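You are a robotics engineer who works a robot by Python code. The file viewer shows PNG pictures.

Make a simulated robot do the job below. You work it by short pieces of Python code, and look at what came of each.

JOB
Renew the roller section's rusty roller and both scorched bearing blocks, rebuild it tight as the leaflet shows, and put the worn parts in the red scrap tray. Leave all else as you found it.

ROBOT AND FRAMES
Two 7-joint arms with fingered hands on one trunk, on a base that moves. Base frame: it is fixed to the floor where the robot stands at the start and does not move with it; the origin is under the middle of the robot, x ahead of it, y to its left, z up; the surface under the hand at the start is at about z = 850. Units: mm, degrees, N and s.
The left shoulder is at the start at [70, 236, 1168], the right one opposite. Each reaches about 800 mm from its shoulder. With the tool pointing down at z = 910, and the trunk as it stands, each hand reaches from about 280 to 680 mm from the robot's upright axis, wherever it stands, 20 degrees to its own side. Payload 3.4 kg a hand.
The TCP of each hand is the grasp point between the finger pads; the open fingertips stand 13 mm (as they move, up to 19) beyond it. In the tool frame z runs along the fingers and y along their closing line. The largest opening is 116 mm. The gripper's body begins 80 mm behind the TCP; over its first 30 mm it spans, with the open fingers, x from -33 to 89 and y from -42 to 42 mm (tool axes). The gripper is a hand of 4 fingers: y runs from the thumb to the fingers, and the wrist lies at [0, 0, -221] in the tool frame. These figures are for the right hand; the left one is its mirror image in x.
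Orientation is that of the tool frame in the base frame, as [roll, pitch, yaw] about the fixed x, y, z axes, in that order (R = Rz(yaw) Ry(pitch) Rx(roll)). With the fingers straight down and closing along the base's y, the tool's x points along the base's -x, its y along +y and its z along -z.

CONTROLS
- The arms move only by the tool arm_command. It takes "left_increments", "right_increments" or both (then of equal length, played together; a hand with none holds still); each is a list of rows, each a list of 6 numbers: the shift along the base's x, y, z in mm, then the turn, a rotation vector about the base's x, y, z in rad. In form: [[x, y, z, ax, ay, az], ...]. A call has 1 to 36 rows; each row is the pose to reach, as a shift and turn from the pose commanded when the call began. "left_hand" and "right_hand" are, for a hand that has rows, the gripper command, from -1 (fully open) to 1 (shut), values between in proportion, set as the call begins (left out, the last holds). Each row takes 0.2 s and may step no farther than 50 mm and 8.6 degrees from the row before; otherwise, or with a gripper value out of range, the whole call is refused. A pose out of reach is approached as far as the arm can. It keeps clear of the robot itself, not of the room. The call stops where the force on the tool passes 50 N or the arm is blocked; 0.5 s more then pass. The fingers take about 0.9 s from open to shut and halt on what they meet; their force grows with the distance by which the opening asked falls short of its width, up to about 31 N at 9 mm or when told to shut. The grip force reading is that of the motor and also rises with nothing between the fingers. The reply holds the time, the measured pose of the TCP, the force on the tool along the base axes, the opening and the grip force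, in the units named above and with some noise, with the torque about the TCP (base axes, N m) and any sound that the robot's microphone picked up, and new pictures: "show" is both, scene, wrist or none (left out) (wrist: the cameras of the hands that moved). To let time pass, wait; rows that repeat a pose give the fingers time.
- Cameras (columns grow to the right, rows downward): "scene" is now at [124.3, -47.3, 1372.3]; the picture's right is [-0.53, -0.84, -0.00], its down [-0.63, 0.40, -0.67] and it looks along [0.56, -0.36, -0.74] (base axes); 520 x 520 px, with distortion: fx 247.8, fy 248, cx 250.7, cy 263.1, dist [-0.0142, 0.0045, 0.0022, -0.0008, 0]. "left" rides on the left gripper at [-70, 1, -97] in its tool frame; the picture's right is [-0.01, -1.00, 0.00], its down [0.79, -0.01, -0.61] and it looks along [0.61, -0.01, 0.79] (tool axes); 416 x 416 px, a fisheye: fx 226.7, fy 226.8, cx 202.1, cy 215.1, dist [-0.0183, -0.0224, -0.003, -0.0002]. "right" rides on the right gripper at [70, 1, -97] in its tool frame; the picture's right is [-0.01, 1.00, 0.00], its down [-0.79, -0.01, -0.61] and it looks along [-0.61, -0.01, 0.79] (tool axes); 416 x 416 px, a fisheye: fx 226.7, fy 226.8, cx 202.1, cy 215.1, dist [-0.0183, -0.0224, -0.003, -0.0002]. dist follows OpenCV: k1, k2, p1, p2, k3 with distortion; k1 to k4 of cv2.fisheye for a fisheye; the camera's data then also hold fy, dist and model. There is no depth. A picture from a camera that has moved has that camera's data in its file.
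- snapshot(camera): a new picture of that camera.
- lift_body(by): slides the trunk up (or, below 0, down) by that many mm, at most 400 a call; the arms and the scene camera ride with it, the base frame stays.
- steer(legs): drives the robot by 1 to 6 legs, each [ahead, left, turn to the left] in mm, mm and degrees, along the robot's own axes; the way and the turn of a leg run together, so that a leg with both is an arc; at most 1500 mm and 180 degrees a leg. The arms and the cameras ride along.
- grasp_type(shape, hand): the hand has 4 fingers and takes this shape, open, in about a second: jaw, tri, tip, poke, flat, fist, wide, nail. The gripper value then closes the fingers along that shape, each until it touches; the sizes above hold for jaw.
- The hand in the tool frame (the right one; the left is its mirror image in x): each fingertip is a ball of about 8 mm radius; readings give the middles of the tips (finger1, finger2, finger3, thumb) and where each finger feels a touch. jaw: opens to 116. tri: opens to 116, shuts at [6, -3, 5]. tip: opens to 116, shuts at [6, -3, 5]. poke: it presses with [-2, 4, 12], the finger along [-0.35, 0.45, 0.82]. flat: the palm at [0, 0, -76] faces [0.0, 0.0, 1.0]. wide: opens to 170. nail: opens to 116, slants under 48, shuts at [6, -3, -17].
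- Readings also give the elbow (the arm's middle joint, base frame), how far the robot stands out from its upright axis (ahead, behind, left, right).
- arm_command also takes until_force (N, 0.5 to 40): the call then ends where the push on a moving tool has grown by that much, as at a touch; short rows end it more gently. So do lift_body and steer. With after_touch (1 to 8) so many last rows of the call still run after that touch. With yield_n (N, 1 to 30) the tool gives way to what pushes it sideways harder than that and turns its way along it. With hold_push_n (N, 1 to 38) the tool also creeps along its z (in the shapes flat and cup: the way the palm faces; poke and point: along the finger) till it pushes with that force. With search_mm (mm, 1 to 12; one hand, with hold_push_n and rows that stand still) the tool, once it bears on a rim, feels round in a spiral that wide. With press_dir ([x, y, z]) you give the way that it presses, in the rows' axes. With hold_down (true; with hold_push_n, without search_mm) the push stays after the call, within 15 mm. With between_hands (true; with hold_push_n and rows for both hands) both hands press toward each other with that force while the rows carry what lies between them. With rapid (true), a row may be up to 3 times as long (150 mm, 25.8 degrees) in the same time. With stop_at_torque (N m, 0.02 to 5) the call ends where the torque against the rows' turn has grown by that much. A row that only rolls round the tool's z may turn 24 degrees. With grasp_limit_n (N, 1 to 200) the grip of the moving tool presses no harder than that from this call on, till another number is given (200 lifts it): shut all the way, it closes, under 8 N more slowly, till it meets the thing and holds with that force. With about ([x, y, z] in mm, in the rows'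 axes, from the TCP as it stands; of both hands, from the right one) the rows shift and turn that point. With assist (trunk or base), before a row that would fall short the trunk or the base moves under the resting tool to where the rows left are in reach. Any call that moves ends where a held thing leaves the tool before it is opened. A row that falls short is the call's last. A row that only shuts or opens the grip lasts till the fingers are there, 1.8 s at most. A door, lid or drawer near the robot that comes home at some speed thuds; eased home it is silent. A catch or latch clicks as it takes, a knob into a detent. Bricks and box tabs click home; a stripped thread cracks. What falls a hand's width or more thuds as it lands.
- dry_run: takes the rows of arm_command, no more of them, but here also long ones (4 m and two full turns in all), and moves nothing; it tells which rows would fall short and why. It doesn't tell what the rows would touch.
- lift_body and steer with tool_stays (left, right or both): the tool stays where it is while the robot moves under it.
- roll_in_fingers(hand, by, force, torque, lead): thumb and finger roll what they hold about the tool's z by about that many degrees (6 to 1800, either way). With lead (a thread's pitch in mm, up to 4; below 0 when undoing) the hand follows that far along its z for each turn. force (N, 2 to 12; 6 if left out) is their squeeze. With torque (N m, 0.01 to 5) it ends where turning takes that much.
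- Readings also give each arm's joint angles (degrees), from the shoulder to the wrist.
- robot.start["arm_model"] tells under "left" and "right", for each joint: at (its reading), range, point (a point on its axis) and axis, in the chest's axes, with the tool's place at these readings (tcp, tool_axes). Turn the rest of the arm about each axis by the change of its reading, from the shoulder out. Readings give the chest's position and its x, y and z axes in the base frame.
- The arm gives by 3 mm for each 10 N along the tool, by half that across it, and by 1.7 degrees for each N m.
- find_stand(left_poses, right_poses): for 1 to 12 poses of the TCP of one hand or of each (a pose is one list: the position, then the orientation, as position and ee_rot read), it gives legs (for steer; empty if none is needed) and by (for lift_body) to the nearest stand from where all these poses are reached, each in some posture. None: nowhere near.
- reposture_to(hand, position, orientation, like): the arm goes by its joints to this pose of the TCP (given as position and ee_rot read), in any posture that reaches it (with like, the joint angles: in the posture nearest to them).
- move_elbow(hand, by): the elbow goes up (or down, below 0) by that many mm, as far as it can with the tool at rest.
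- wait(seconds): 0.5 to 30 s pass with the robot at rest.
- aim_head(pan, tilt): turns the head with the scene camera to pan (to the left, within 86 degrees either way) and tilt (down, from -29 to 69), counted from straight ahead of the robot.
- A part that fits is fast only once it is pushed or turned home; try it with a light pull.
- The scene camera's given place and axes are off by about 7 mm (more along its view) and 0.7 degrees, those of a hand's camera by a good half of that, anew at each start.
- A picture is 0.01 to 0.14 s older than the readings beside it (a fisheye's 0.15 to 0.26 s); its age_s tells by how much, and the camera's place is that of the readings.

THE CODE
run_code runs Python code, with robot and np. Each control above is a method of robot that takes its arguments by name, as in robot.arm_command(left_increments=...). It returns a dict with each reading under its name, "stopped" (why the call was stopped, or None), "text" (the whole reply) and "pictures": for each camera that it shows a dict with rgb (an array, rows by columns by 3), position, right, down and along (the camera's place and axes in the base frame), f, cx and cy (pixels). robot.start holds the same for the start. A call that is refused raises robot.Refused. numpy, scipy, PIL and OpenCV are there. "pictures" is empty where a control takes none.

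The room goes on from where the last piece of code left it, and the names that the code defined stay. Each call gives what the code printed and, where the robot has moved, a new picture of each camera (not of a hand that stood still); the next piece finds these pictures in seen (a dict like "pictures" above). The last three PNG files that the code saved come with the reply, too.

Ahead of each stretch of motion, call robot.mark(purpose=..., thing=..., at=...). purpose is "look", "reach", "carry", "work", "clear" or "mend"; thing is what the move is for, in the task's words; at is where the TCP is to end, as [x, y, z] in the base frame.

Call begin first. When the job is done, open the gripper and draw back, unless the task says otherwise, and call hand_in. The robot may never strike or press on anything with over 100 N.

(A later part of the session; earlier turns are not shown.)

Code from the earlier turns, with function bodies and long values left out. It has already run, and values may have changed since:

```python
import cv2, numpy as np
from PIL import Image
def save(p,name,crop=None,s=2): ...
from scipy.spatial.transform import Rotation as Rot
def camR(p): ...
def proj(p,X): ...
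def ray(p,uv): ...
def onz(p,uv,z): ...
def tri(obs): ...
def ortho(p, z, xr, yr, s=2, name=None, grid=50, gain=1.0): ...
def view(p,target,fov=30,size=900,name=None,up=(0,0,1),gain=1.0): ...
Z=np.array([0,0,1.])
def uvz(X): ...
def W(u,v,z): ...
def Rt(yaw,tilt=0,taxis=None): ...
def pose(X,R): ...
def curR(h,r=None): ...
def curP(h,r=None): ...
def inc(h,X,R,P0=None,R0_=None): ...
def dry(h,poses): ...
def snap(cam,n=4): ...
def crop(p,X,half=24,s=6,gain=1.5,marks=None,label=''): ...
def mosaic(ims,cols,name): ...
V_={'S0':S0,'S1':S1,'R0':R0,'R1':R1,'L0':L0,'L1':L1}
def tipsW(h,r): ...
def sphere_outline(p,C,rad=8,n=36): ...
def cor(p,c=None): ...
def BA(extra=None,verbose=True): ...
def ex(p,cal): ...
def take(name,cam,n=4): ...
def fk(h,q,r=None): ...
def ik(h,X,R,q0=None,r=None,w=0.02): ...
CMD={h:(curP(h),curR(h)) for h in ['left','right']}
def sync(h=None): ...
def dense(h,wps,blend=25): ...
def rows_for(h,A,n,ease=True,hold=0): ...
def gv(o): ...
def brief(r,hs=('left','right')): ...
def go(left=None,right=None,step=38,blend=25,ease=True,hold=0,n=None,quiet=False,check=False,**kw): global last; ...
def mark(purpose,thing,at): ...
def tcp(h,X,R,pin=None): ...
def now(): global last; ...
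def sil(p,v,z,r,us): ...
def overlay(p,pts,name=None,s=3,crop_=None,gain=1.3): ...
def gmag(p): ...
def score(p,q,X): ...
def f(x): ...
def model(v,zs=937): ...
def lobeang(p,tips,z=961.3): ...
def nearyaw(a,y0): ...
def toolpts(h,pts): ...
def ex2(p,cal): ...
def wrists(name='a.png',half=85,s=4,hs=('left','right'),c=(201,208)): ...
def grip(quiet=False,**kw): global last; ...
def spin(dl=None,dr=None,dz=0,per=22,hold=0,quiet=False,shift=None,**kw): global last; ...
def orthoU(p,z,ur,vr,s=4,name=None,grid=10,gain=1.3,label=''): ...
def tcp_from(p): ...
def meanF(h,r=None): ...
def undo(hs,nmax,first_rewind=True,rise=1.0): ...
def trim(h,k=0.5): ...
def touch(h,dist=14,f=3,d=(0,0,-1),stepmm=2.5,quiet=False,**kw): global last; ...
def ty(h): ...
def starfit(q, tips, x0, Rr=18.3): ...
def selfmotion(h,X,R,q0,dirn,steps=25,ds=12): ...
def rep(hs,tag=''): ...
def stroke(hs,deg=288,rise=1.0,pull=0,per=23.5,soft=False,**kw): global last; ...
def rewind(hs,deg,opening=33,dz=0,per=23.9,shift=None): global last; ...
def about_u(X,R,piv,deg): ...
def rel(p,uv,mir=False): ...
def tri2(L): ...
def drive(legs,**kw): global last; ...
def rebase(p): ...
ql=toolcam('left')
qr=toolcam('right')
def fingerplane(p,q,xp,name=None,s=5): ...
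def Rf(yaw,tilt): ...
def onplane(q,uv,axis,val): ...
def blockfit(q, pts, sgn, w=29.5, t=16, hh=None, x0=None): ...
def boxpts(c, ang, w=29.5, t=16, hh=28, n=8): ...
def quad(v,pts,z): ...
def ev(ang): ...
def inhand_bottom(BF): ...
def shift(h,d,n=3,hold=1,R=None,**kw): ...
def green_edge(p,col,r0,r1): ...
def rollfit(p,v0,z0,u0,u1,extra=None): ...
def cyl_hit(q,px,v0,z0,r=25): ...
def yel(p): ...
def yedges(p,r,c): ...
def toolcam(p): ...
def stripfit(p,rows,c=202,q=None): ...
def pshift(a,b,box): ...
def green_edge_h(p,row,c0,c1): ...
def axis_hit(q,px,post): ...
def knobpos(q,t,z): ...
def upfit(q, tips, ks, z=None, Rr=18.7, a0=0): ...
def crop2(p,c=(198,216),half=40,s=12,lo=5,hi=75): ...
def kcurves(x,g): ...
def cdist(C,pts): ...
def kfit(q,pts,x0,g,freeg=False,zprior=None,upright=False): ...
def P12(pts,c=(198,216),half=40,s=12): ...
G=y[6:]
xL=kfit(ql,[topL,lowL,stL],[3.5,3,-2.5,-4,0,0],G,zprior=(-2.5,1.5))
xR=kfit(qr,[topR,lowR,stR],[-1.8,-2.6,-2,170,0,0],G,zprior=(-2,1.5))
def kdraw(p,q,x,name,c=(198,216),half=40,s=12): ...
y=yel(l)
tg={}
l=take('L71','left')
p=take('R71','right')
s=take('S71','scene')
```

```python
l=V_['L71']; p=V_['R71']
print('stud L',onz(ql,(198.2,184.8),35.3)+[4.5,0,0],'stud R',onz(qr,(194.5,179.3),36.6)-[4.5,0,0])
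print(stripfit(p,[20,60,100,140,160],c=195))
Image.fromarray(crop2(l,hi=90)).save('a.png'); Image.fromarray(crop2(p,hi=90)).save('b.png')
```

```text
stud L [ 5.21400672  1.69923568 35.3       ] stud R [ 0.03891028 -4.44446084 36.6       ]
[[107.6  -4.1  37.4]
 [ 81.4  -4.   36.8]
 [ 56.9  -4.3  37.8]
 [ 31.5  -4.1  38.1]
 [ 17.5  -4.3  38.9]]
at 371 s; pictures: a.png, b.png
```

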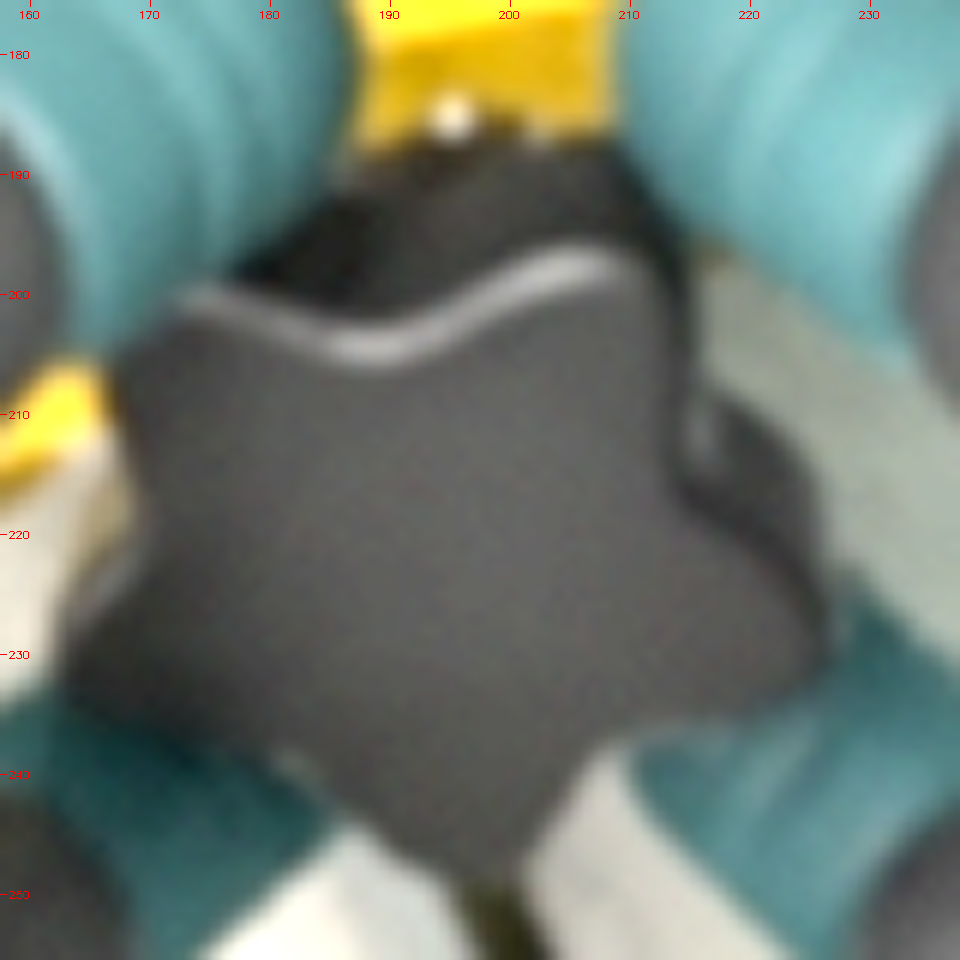

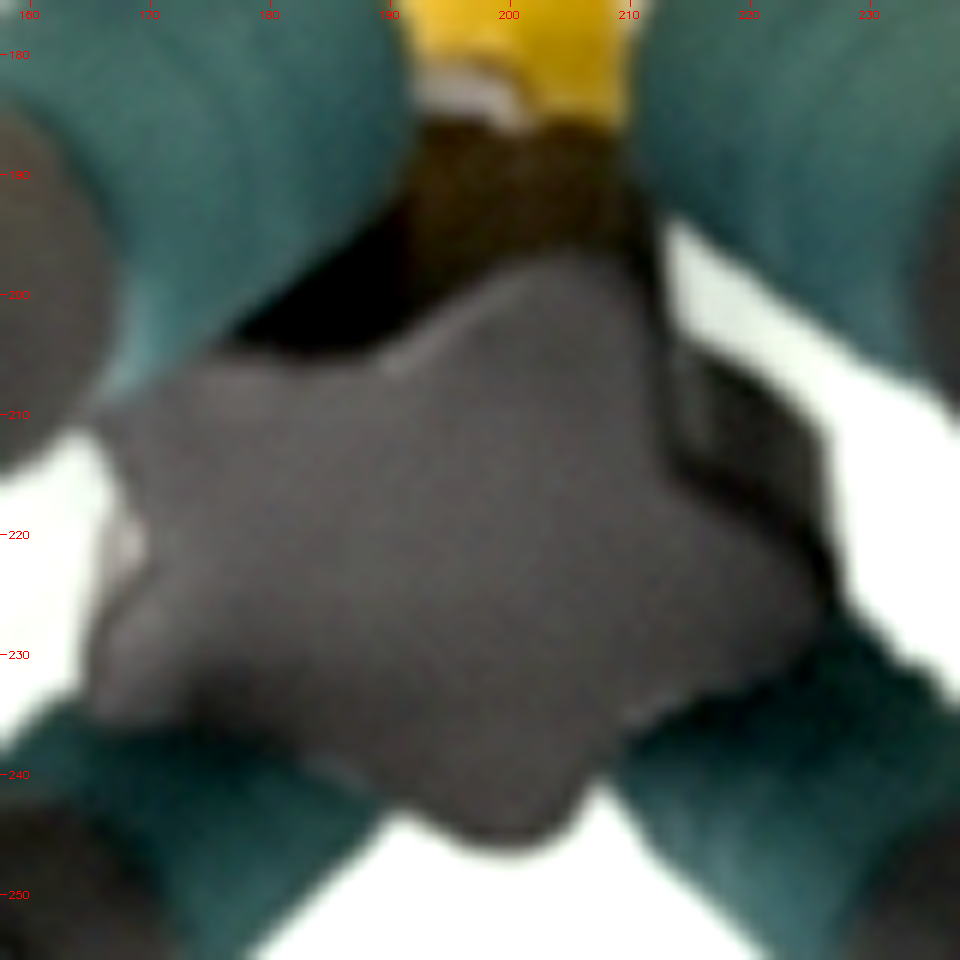

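```python
dl=CMD['left'][1].apply([2.0,-1.4,0]); dr=CMD['right'][1].apply([0.3,-0.4,0])
rowsL=[[float(t) for t in dl+[0,0,-0.5-1.5*i]]+[0,0,0] for i in range(7)]
rowsR=[[float(t) for t in dr+[0,0,-0.5-1.5*i]]+[0,0,0] for i in range(7)]
last=robot.arm_command(left_increments=rowsL,right_increments=rowsR,until_force=1.5)
for h in ('left','right'): CMD[h]=(curP(h),CMD[h][1])
brief(last)
l=take('L72','left'); p=take('R72','right'); print(uvz(tcp_from(l)[0]),uvz(tcp_from(p)[0]))
print(stripfit(p,[20,60,100,140,160],c=195))
mosaic([crop(l,(202,205),50,6,gain=1.9),crop(p,(202,205),50,6,gain=1.9)],2,'a.png')
```

```text
t 372.6 stopped: stopped in row 7 (left hand): the force on the tool changed by as much as was asked; the commanded pose now lies on the row's line, as far along as the tool got
left uvz [387.3 -72.5 962.8] rot [179.8, 0.0, -27.3] F [1.0, -1.1, -0.9] T [-0.04, -0.02, -0.01] open 8.7 grip 0.5 q [111.2, 68.0, -88.2, 136.0, -68.9, 98.8, 140.3]
right uvz [ 387.6 -476.9  965.5] rot [179.9, -0.4, 80.3] F [0.2, -0.1, 0.4] T [0.02, 0.0, 0.02] open 10.8 grip 0.6 q [95.0, 64.9, -70.3, 137.2, -70.5, 104.2, -103.1]
  | left_touch: [[-12.9, 12.3, 4.6], [15.0, 13.7, 0.6], [11.3, -11.0, 4.0], -]
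  | right_touch: [-, -, [-15.0, -14.3, 4.0], [13.1, -13.3, 2.7]]
  | left joints allow a turn about the tool's z of: [310.0, -30.0]
  | right joints allow a turn about the tool's z of: [280.0, -70.0]
  | stopped in row 7 (left hand): the force on the tool changed by as much as was asked; the commanded pose now lies on the row's line, as far along as the tool got
[388.2 -71.8 961.6] [ 389.8 -478.3  965.7]
[[106.8  -2.8  33.8]
 [ 81.2  -2.7  32. ]
 [ 57.6  -2.8  32.6]
 [ 33.2  -2.7  33.1]
 [ 19.8  -2.9  33.8]]
at 373 s; pictures: scene, right, left, a.png
```

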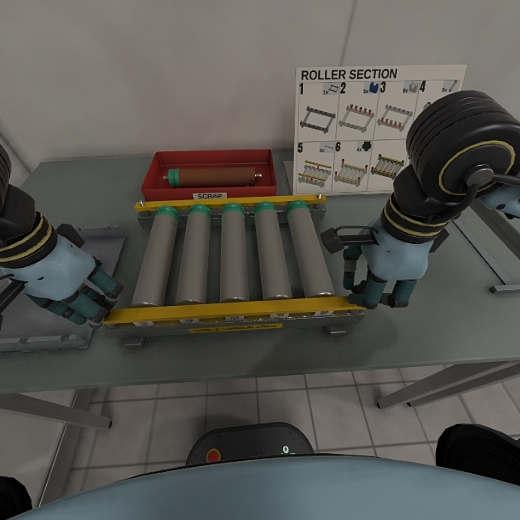

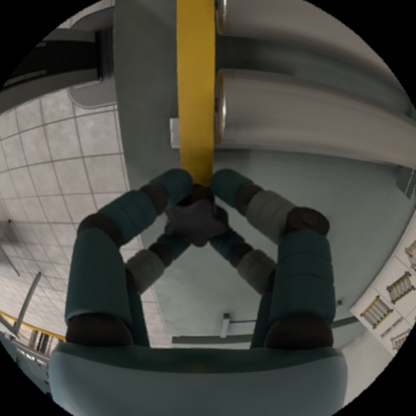

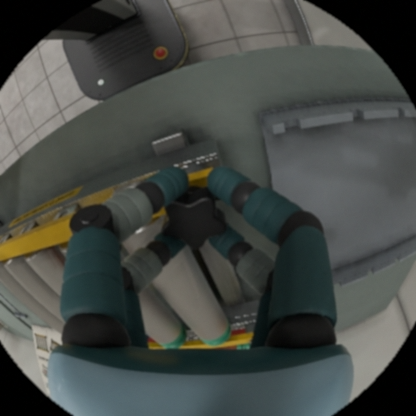

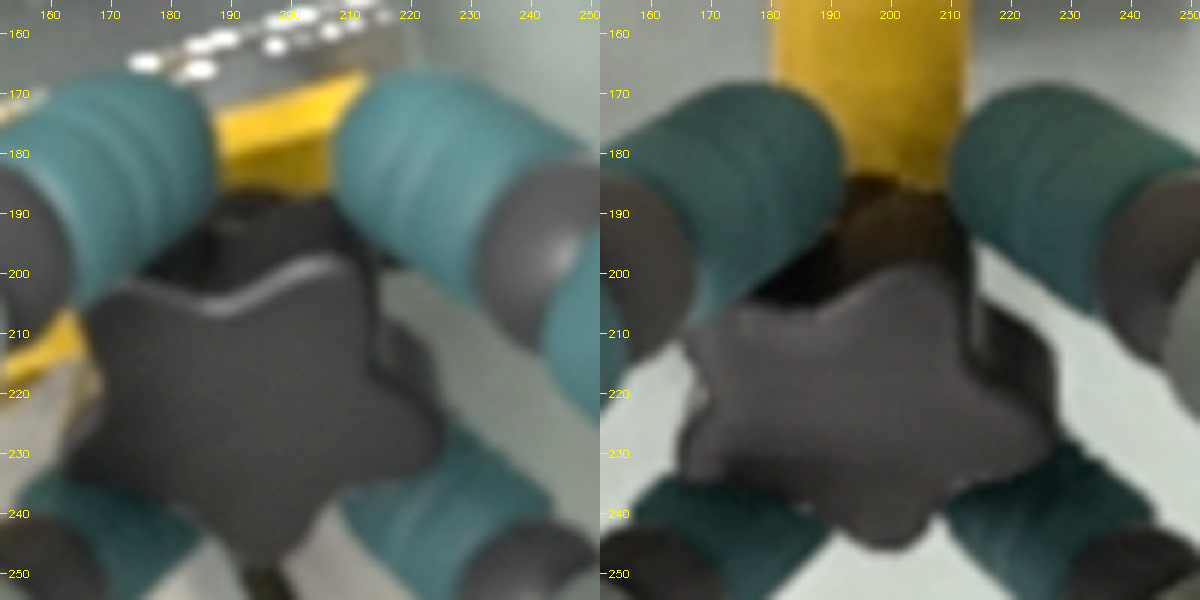

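```python
touch('right',6,1.5,stepmm=1.2)
p=take('R73','right'); print(uvz(tcp_from(p)[0]))
print(stripfit(p,[20,60,100,140,160],c=195))
Image.fromarray(crop2(V_['L72'],hi=90)).save('a.png'); Image.fromarray(crop2(p,hi=90)).save('b.png')
```

```text
t 373.9 stopped: stopped in row 4 (right hand): the force on the tool changed by as much as was asked; the commanded pose now lies on the row's line, as far along as the tool got
right uvz [ 388.5 -476.6  964.4] rot [179.7, -0.5, 80.4] F [0.2, 0.9, -0.2] T [0.01, 0.01, -0.02] open 10.8 grip 0.6 q [94.8, 64.9, -70.3, 137.3, -70.7, 104.1, -103.1]
  | left_touch: [[-11.7, 12.8, 4.3], [14.9, 15.7, 0.8], [10.9, -12.0, 4.9], -]
  | right_touch: [-, [-17.1, 5.2, 3.4], [-14.6, -14.7, 3.0], [12.5, -13.6, 2.1]]
  | right joints allow a turn about the tool's z of: [280.0, -70.0]
  | stopped in row 4 (right hand): the force on the tool changed by as much as was asked; the commanded pose now lies on the row's line, as far along as the tool got
[ 389.9 -477.2  963.8]
[[106.4  -3.   32.2]
 [ 81.2  -2.9  31.2]
 [ 57.7  -3.1  31.9]
 [ 33.7  -3.   31.4]
 [ 20.6  -3.2  32. ]]
at 374 s; pictures: scene, a.png, b.png
```

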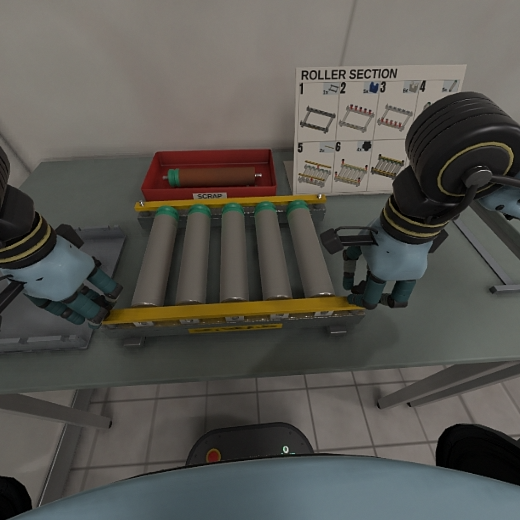

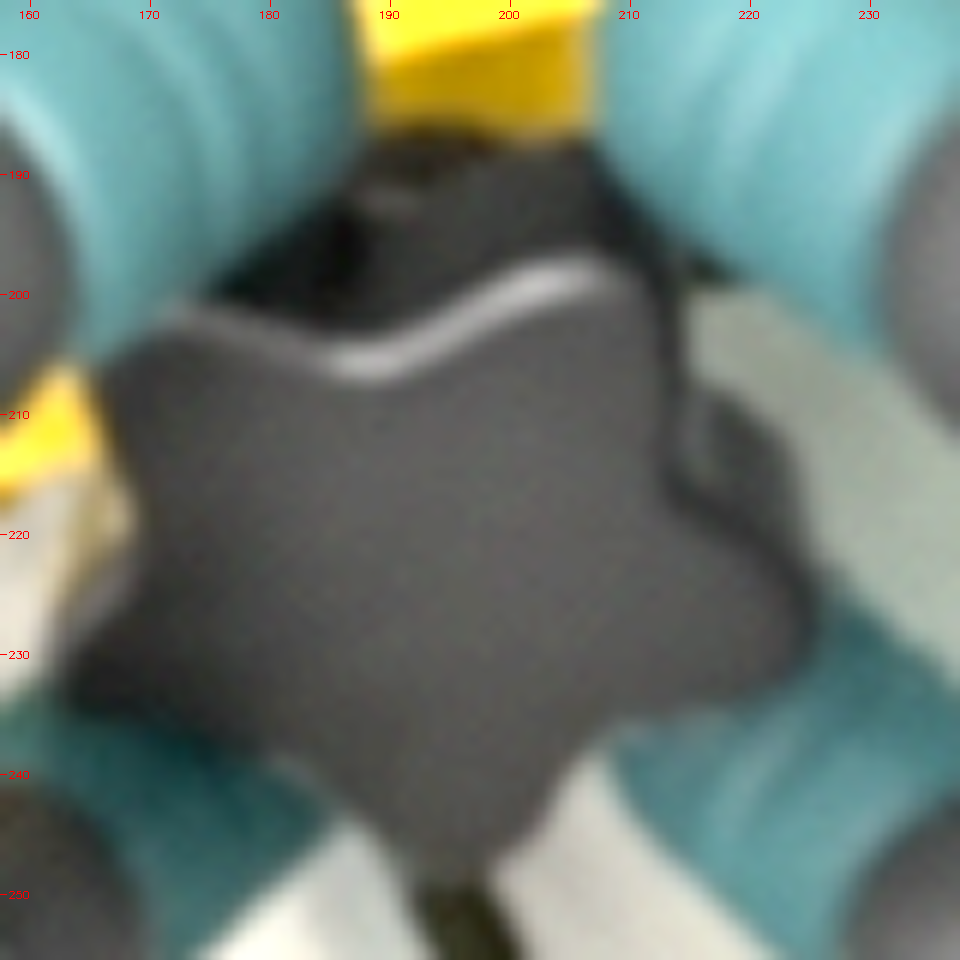

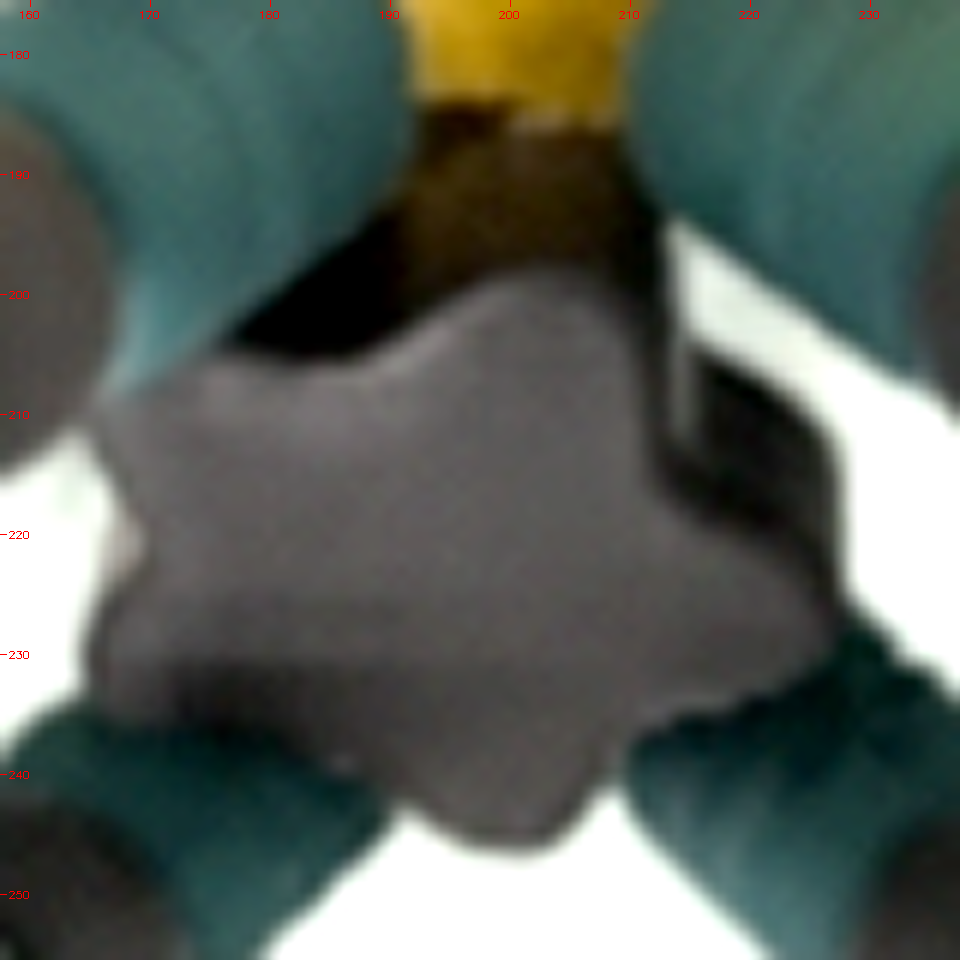

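```python
topL=P12([(400,850),(350,810),(280,760),(170,730),(58,660),(140,520),(95,380),(190,312),(360,345),(470,300),(575,258),(650,320),(672,480),(820,620),(740,705),(610,730),(540,820)])
lowL=P12([(570,140),(530,145),(740,402),(790,450),(80,490)])
stL=P12([(385,130),(440,118),(490,132)])
xL=kfit(ql,[topL,lowL,stL],xL,G,zprior=(-3.5,1.5))
topR=P12([(515,853),(420,818),(330,765),(210,735),(85,680),(145,545),(95,415),(230,355),(330,365),(440,320),(540,275),(625,330),(655,470),(838,620),(760,695),(650,725),(605,790)])
lowR=P12([(590,128),(560,130),(720,355),(800,405),(836,450),(105,510)])
stR=P12([(425,108),(470,103),(505,108)])
xR=kfit(qr,[topR,lowR,stR],xR,G,zprior=(-2.5,1.5))
mosaic([cv2.resize(kdraw(V_['L72'],ql,xL,0),None,fx=.7,fy=.7),cv2.resize(kdraw(V_['R73'],qr,xR,0),None,fx=.7,fy=.7)],2,'a.png')
for k in ('R7','R8','L7','L8'): 
    print(k,uvz(tcp_from(V_[k])[0]))
print(stripfit(V_['R8'],[20,60,100,140],c=203))
```

```text
x [ 2.7  4.5 -2.9 -6.6  1.5 -0.5] sd [0.2 0.1 0.3 0.4 0.7 0.4] rms 0.61 bottom [ 2.5  3.9 21.6]
x [ -0.8  -4.3  -3.1 167.7  -5.    4.3] sd [0.2 0.1 0.3 0.4 0.6 0.3] rms 0.7 bottom [ 1.1 -2.1 21.2]
R7 [ 387.7 -477.8  963.7]
R8 [ 384.5 -479.8 1000.9]
L7 [386.8 -79.3 960.8]
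L8 [389.8 -79.1 996.9]
[[114.2   1.6  65.9]
 [ 82.4   1.8  65.6]
 [ 52.8   1.7  65.2]
 [ 22.    1.7  66.3]]
at 374 s; pictures: a.png
```

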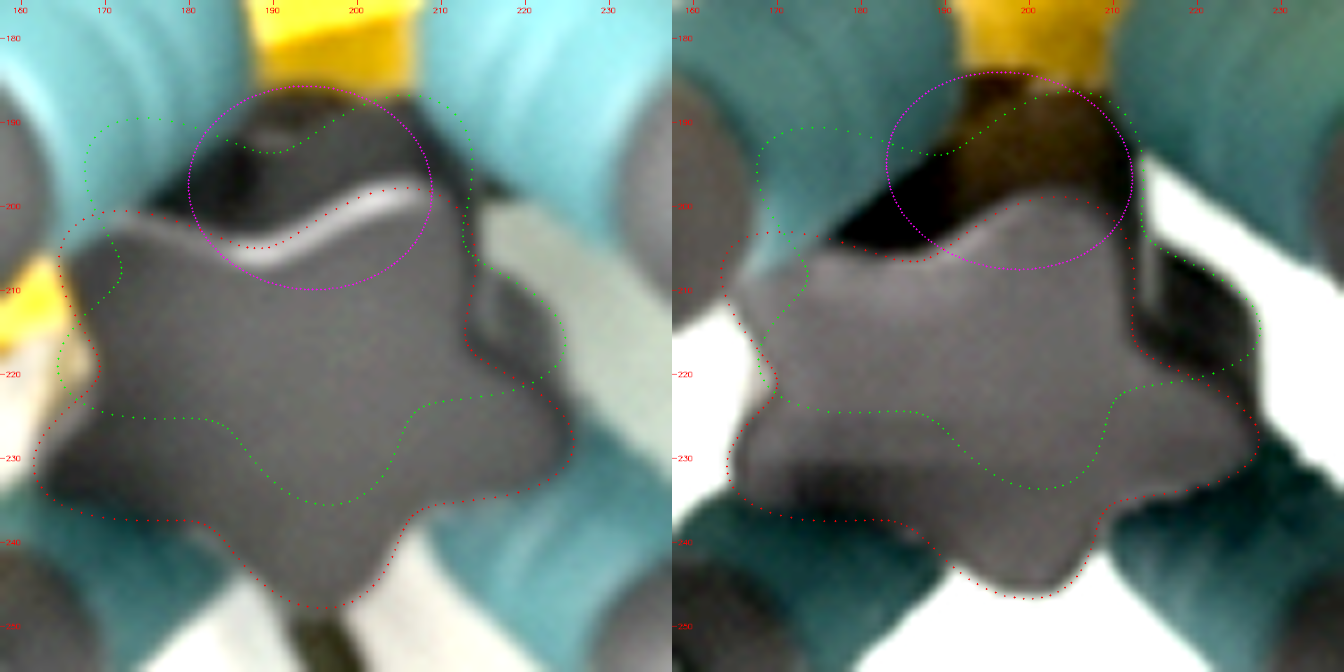

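```python
dr=CMD['right'][1].apply([0.3,1.2,0])
rowsR=[[float(t) for t in dr+[0,0,-1.1*i]]+[0,0,0] for i in range(6)]
last=robot.arm_command(right_increments=rowsR,until_force=3)
CMD['right']=(curP('right'),CMD['right'][1]); brief(last,['right'])
p=take('R74','right'); print(uvz(tcp_from(p)[0]))
print(stripfit(p,[20,60,100,140,160],c=195))
Image.fromarray(crop2(p,hi=90)).save('b.png')
```

```text
t 375.3 stopped: stopped in row 5 (right hand): the force on the tool changed by as much as was asked; the commanded pose now lies on the row's line, as far along as the tool got
right uvz [ 390.1 -476.7  963.2] rot [179.9, -0.3, 80.4] F [0.3, 3.4, -0.1] T [-0.02, -0.01, 0.0] open 9.2 grip 1.6 q [94.5, 64.9, -70.4, 137.1, -71.1, 104.0, -103.3]
  | left_touch: [[-12.4, 12.5, 4.9], [15.2, 14.7, 2.4], -, -]
  | right_touch: [[13.9, 6.7, 3.8], [-15.8, 6.4, 4.3], [-13.8, -14.8, 5.2], [12.9, -14.9, 1.4]]
  | right joints allow a turn about the tool's z of: [280.0, -70.0]
  | stopped in row 5 (right hand): the force on the tool changed by as much as was asked; the commanded pose now lies on the row's line, as far along as the tool got
[ 391.3 -479.5  964.2]
[[106.2  -4.3  31. ]
 [ 81.2  -4.1  30. ]
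 [ 58.   -4.2  30.3]
 [ 33.5  -4.1  32.2]
 [ 21.   -4.3  31.1]]
at 375 s; pictures: scene, b.png
```

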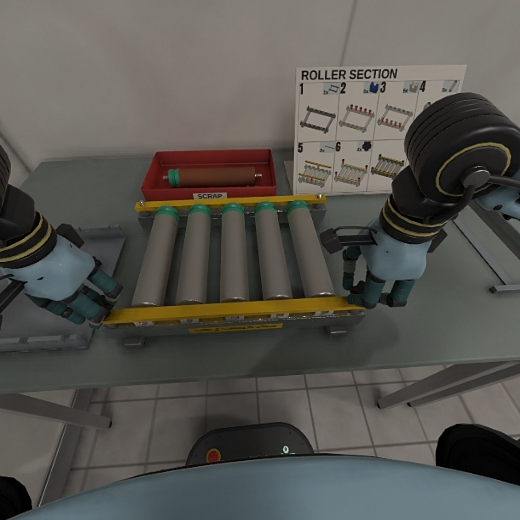

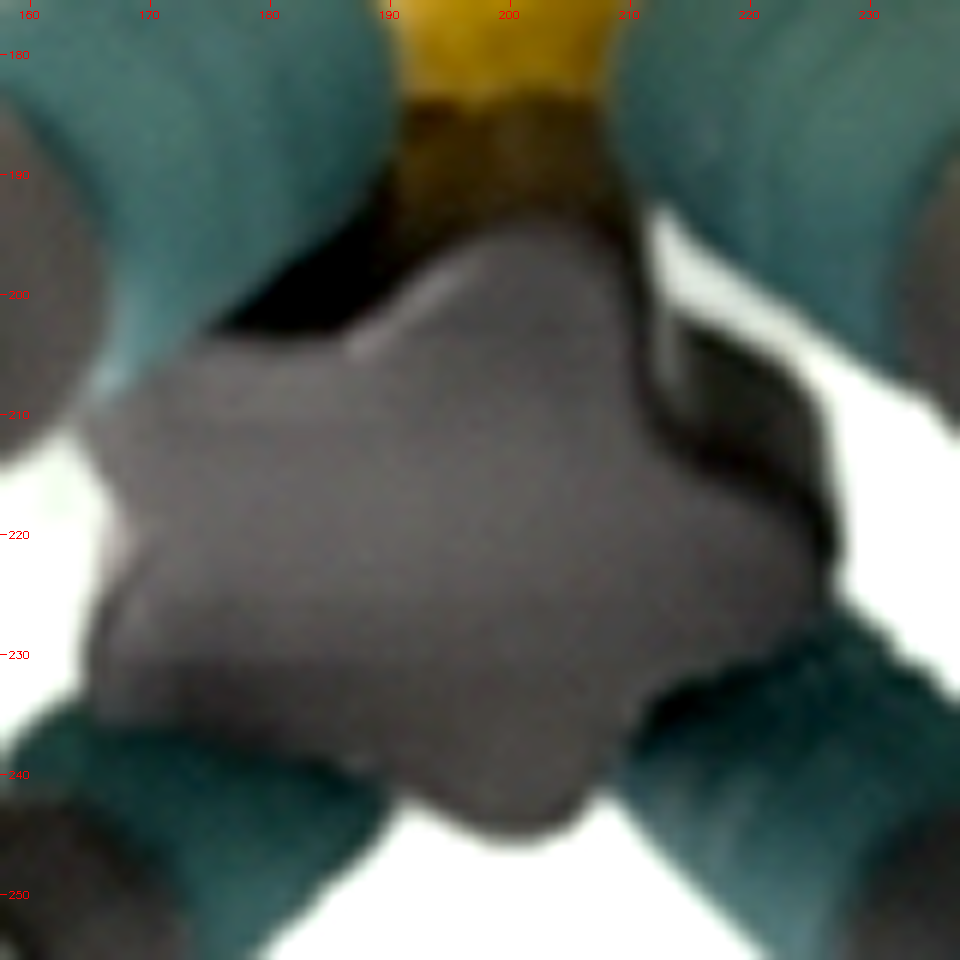

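```python
topR=P12([(515,846),(430,818),(330,765),(210,735),(85,680),(135,540),(80,420),(220,340),(330,340),(430,280),(540,218),(625,290),(650,430),(838,560),(770,650),(660,700),(605,790)])
lowR=P12([(590,100),(540,90),(720,322),(800,368),(826,410),(100,520)])
stR=P12([(425,98),(470,102)])
xR=kfit(qr,[topR,lowR,stR],xR,G,zprior=(-2.5,1.5))
mosaic([cv2.resize(kdraw(V_['R74'],qr,xR,0),None,fx=.7,fy=.7)],1,'a.png')
print(last['right_fingertips'],last['left_fingertips'],last['left_wrist_force'])
```

```text
x [  0.7  -4.2  -3.4 164.8  -1.4   1.3] sd [0.2 0.1 0.3 0.  0.6 0.4] rms 0.79 bottom [ 1.3 -3.7 21.1]
[[19.3, 12.0, 3.9], [-18.9, 12.1, 3.7], [-18.8, -13.0, 3.9], [19.0, -12.1, 4.5]] [[-19.0, 14.4, 5.1], [19.1, 14.2, 4.5], [18.7, -13.5, 5.6], [-19.2, -13.7, 5.3]] [1.3, -2.3, 1.3]
at 375 s; pictures: a.png
```

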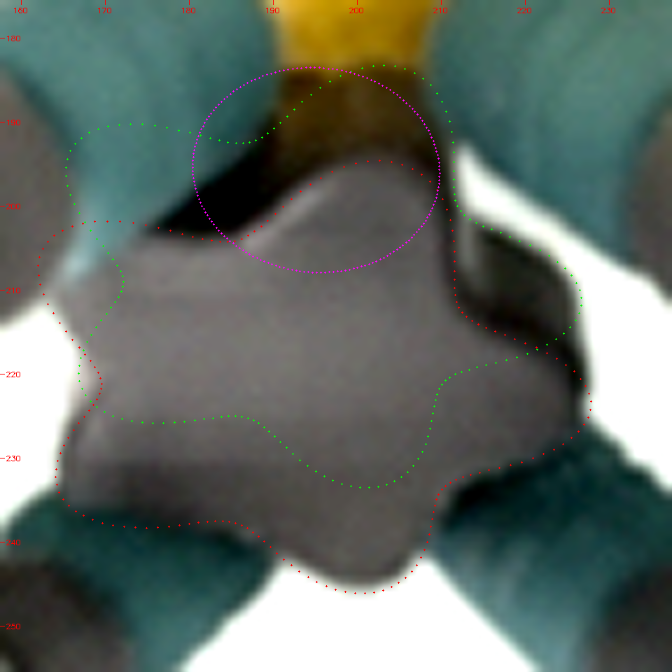

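```python
def kstroke(spec,per=23.0,hold=0,**kw):
    """spec[h]=(deg, axis offset in tool xy, dz, relief shift in base)"""
    global last
    m=max(abs(v[0]) for v in spec.values()); 
    off=max(np.hypot(*v[1]) for v in spec.values())
    n=int(np.ceil(m/per)); t=np.arange(1,n+1)/n; a={}; T0={h:CMD[h] for h in spec}
    for h,(deg,o,dz,sh_) in spec.items():
        c=CMD[h][1].apply([o[0],o[1],0]); rows=[]
        for s_ in t:
            Q=Rot.from_rotvec([0,0,np.radians(deg*s_)]); d=c-Q.apply(c)+np.array([0,0,dz*s_])+np.array(sh_,float)
            rows.append([float(x) for x in d]+[0,0,float(np.radians(deg*s_))])
        a[h+'_increments']=rows+[rows[-1]]*hold
    last=robot.arm_command(**a,**kw)
    for h in spec:
        if last['stopped']: sync(h)
        else:
            r=a[h+'_increments'][-1]; CMD[h]=(CMD[h][0]+r[:3],Rot.from_rotvec(r[3:])*CMD[h][1])
    return last
def yawof(h): return curR(h).as_euler('xyz',degrees=True)[2]
mark('work','near star knobs',CMD['right'][0])
try:
    kstroke({'left':(-287,(2.6,4.2),-1.6,(0.2,-0.4,0)),'right':(-287,(1.0,-4.0),-2.0,(0,0.8,0))},stop_at_torque=0.4,hold=1)
    brief(last)
except robot.Refused as e: print(e)
l=take('L75','left'); p=take('R75','right'); print(uvz(tcp_from(l)[0]),uvz(tcp_from(p)[0]))
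mosaic([crop(l,(202,205),50,6,gain=1.9),crop(p,(202,205),50,6,gain=1.9)],2,'a.png')
```

```text
row 1 steps farther than a row can; nothing moved
[388.4 -72.9 962.1] [ 391.3 -479.5  964.2]
at 375 s; pictures: scene, a.png
```

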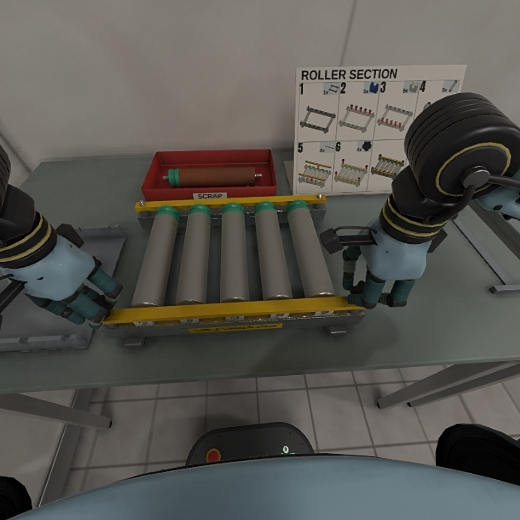

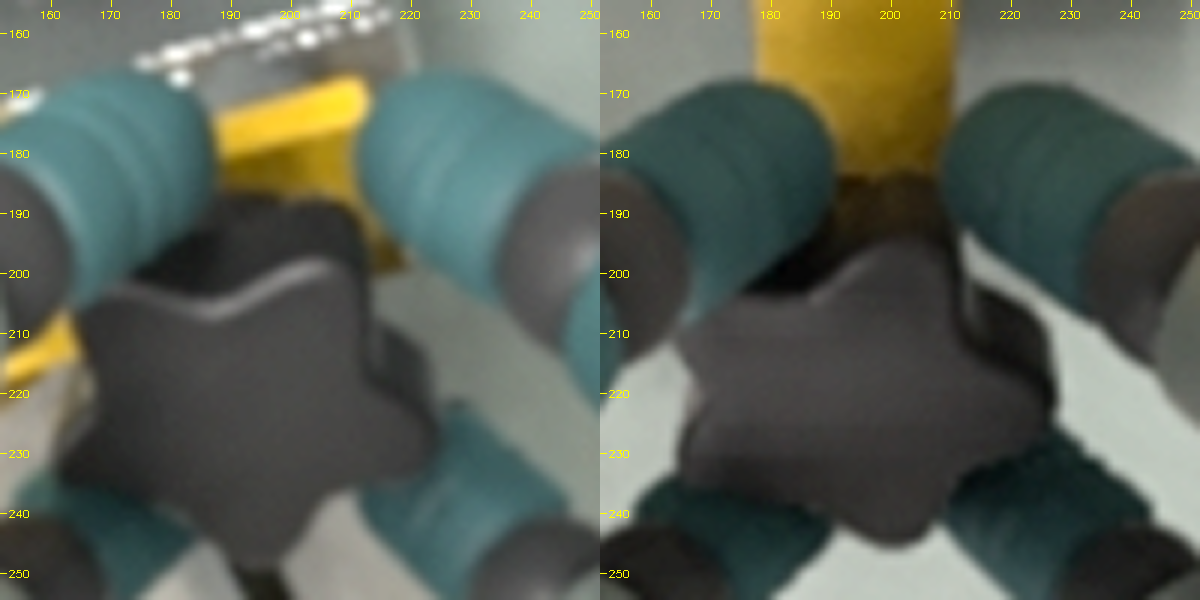

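```python
kstroke({'left':(-287,(2.6,4.6),-1.6,(0.2,-0.4,0)),'right':(-287,(1.0,-4.0),-2.0,(0,0.8,0))},per=8.5,stop_at_torque=0.4,hold=1,left_hand=gv(5),right_hand=gv(5),grasp_limit_n=8)
brief(last)
l=take('L75','left'); p=take('R75','right'); print(uvz(tcp_from(l)[0]),uvz(tcp_from(p)[0]))
mosaic([crop(l,(202,205),50,6,gain=1.9),crop(p,(202,205),50,6,gain=1.9)],2,'a.png')
print([x for x in last['text'].split('\n') if 'sound' in x or 'hear' in x])
```

```text
t 383.1 stopped: None
left uvz [382.7 -77.1 961.7] rot [179.9, -0.1, 45.7] F [-0.1, -2.1, -0.4] T [-0.01, 0.03, 0.04] open 7.8 grip 5.9 q [94.6, 66.1, -70.9, 136.9, -71.5, 104.2, -143.0]
right uvz [ 388.5 -471.7  961.4] rot [-179.9, -0.1, 153.2] F [0.9, 2.9, -2.1] T [-0.01, -0.06, 0.01] open 7.1 grip 7.7 q [156.4, 56.0, -134.2, 137.2, -56.4, 78.8, 173.0]
  | left_touch: [[-13.4, 7.7, -1.4], [16.4, 11.5, 2.8], [16.5, -4.0, 3.7], [-13.9, -5.4, 3.6]]
  | right_touch: [[16.2, 4.0, 2.8], [-14.3, 4.5, 4.1], [-16.6, -5.4, 3.3], [17.1, -5.6, 2.8]]
  | left joints allow a turn about the tool's z of: [30.0, -320.0]
  | right joints allow a turn about the tool's z of: [0.0, -350.0]
[384.1 -76.2 960.8] [ 389.9 -471.8  964. ]
[]
at 383 s; pictures: scene, right, left, a.png
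```

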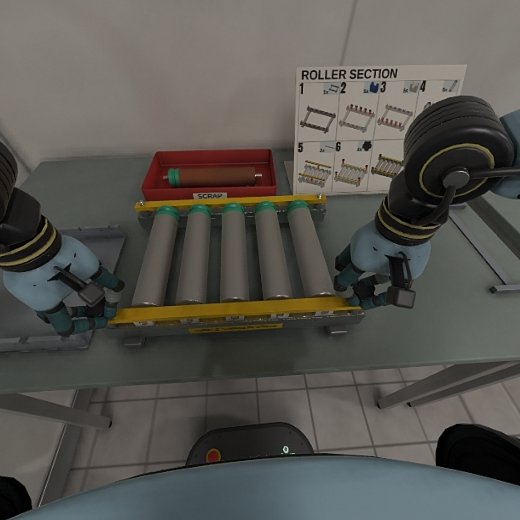

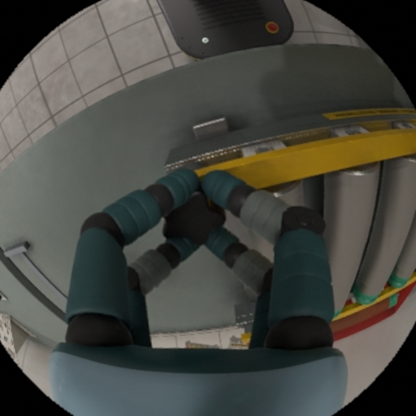

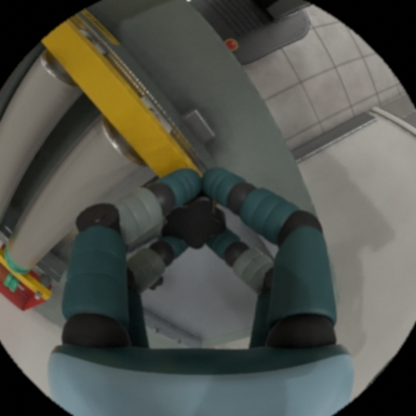

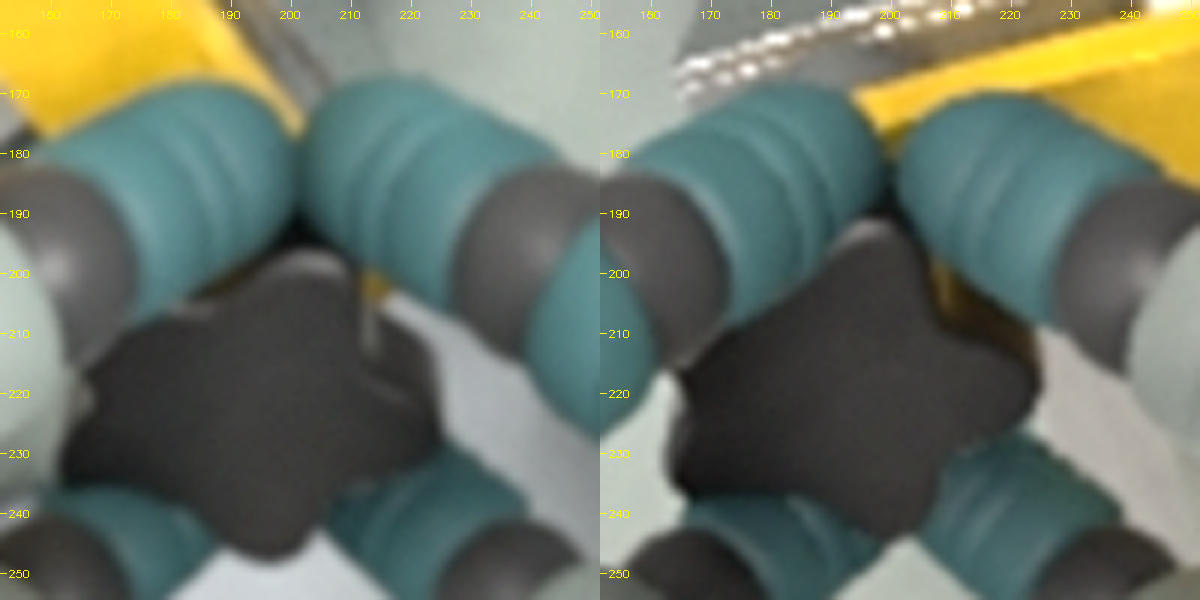

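```python
last=robot.arm_command(left_increments=[[0,0,2.0,0,0,0]]*4,right_increments=[[0,0,2.0,0,0,0]]*4)
for h in ('left','right'): CMD[h]=(CMD[h][0]+2*Z,CMD[h][1])
rep(('left','right'))
l=take('L76','left'); p=take('R76','right'); print(uvz(tcp_from(l)[0]),uvz(tcp_from(p)[0]))
print(pshift(V_['L75'],l,(170,195,225,245)),pshift(V_['R75'],p,(170,195,225,245)))
print(pshift(V_['L75'],l,(60,40,150,130)),pshift(V_['R75'],p,(250,140,380,175)))
mosaic([crop(l,(202,205),50,6,gain=1.9),crop(p,(202,205),50,6,gain=1.9)],2,'a.png')
```

```text
left F [ 1.01 -0.7  -0.57] Tz 0.04 uvz [382.8 -77.4 962.6] open 6.7 y [7.5, 11.3, -8.9, -7.3] stop None []
 right F [ 1.86  0.74 -4.54] Tz 0.07 uvz [ 388.5 -471.2  961.8] open 7.1 y [8.0, 8.0, -6.4, -8.3] stop None []
[383.3 -78.2 961.7] [ 389.9 -471.3  964.4]
(array([-0.5657456 , -0.33285367], dtype=float32), 0.9710619414068166) (array([-0.7532617, -0.4541386], dtype=float32), 0.9298599806713955)
(array([-0.16326806,  0.1786207 ], dtype=float32), 0.9932758871726801) (array([-0.5551519,  0.1471139], dtype=float32), 0.9770782782120383)
at 385 s; pictures: scene, a.png
```

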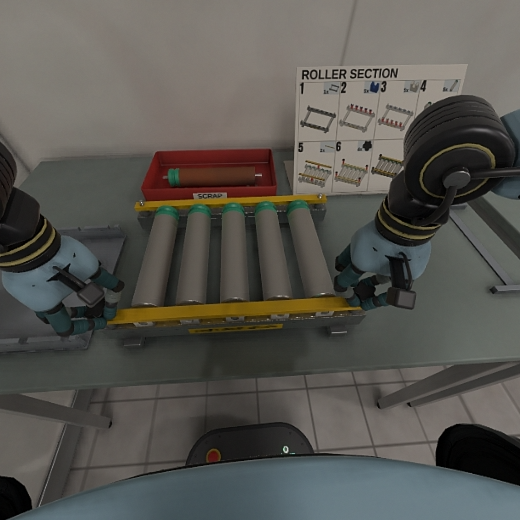

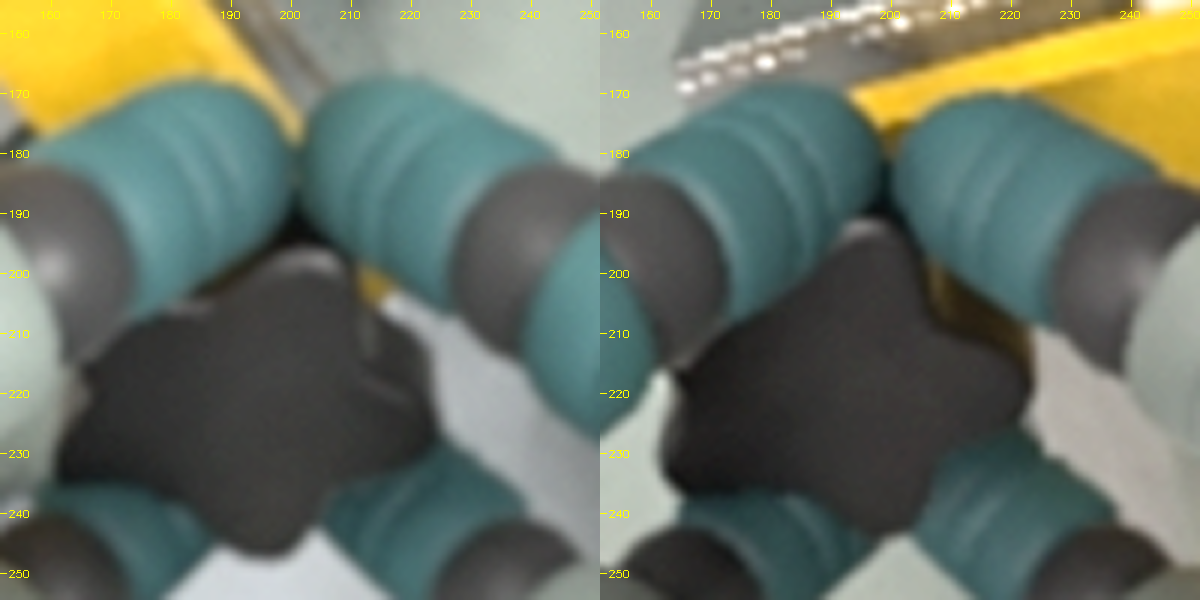

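```python
last=robot.arm_command(left_increments=[[0,0,2.0,0,0,0]]*4)
CMD['left']=(CMD['left'][0]+2*Z,CMD['left'][1])
rep(('left',))
l=take('L77','left'); print(uvz(tcp_from(l)[0]))
print(pshift(V_['L75'],l,(170,195,225,245)))
print(pshift(V_['L75'],l,(60,40,150,130)))
mosaic([crop(l,(202,205),50,6,gain=1.9)],1,'a.png')
```

```text
left F [ 3.64 -1.22 -6.19] Tz 0.01 uvz [382.3 -77.1 962.8] open 6.6 y [7.5, 11.9, -8.9, -7.3] stop None []
[382.9 -77.9 961.9]
(array([-1.3024257, -0.4654624], dtype=float32), 0.943378033836721)
(array([-0.7820993 ,  0.41037306], dtype=float32), 0.9864549041417526)
at 387 s; pictures: scene, a.png
```

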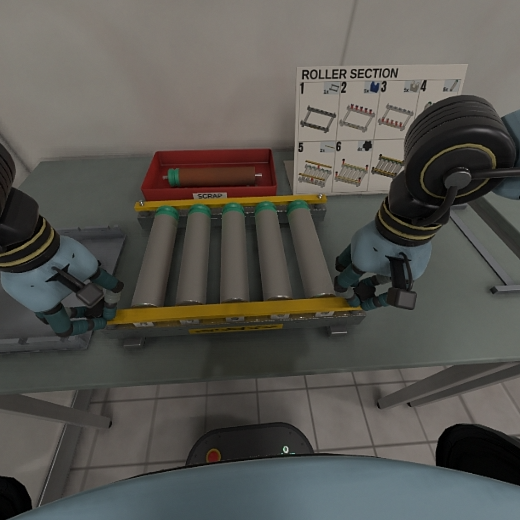

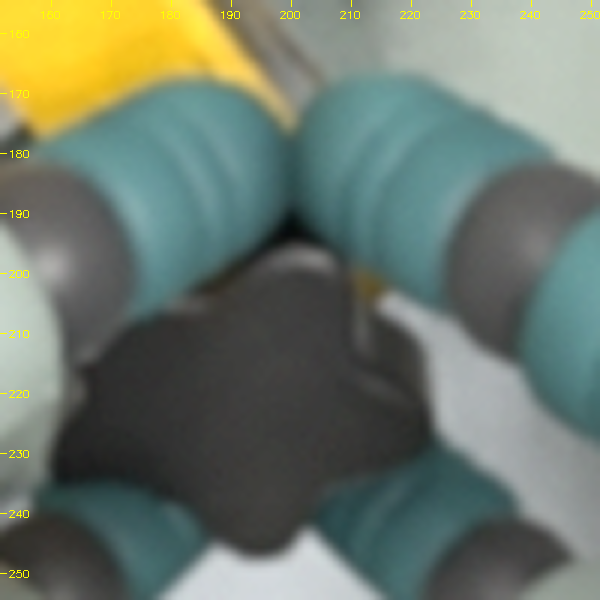

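```python
print('L',upfit(ql,[(196.5,247.3),(223.7,226),(203,195.3),(160.3,233)],[0,1,2,4],z=-3))
print('R',upfit(qr,[(202,243.3),(223.7,218),(195.5,191),(163,236)],[0,1,2,4],z=-2))
print(yawof('left'),yawof('right'),[CMD[h][1].as_euler('xyz',degrees=True) for h in CMD],[uvz(CMD[h][0]) for h in CMD])
```

```text
L (array([ 1.6,  6.3, -3. ]), np.float64(-11.1), np.float64(2.2))
R (array([ 1.2, -6.8, -2. ]), np.float64(13.9), np.float64(0.8))
45.89999999999999 153.19999999999996 [array([-180.,    0.,   46.]), array([180. ,   0. , 153.4])] [array([383.3, -77.6, 965.2]), array([ 388.2, -471.3,  963.2])]
at 387 s; pictures: none, as the robot has not moved
```

```python
def regrip(spec,opening=33,lead=3,per=23.9):
    """spec[h]=(deg, shift in base)"""
    global last
    m=max(abs(v[0]) for v in spec.values()); n=int(np.ceil(m/per)); t=np.arange(1,n+1)/n; a={}
    for h,(deg,s_) in spec.items():
        s_=np.array(s_,float)
        rows=[[float(x) for x in s_*(i+1)/lead]+[0,0,0] for i in range(lead)]
        rows+=[[float(x) for x in s_]+[0,0,float(np.radians(deg*k))] for k in t]
        a[h+'_increments']=rows; a[h+'_hand']=gv(opening)
    last=robot.arm_command(**a)
    for h in spec:
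        if last['stopped']: sync(h)
        else:
            r=a[h+'_increments'][-1]; CMD[h]=(CMD[h][0]+r[:3],Rot.from_rotvec(r[3:])*CMD[h][1])
    return last
sl=CMD['left'][1].apply([1.5,5.4,3.0]); sr=CMD['right'][1].apply([1.2,-6.0,2.3])
regrip({'left':(299,sl),'right':(310,sr)},opening=35,lead=4)
brief(last)
l=take('L78','left'); p=take('R78','right'); print(uvz(tcp_from(l)[0]),uvz(tcp_from(p)[0]))
mosaic([crop(l,(202,208),45,7,gain=1.9),crop(p,(202,208),45,7,gain=1.9)],2,'a.png')
```

```text
t 390.9 stopped: None
left uvz [386.4 -78.7 962.9] rot [-180.0, -0.3, -15.3] F [-0.4, 0.1, 0.4] T [-0.02, 0.01, -0.01] open 35.3 grip 0.0 q [111.9, 66.6, -88.4, 136.0, -68.5, 98.4, 153.7]
right uvz [ 383.4 -478.3  962. ] rot [-179.8, -0.2, 103.3] F [-0.6, -0.2, -0.3] T [0.0, -0.01, -0.01] open 35.0 grip 0.0 q [122.4, 66.4, -98.5, 138.0, -65.5, 94.6, -129.5]
  | left joints allow a turn about the tool's z of: [330.0, -20.0]
  | right joints allow a turn about the tool's z of: [310.0, -40.0]
[387.2 -78.6 962.5] [ 385.1 -479.1  961.6]
at 391 s; pictures: scene, right, left, a.png
```

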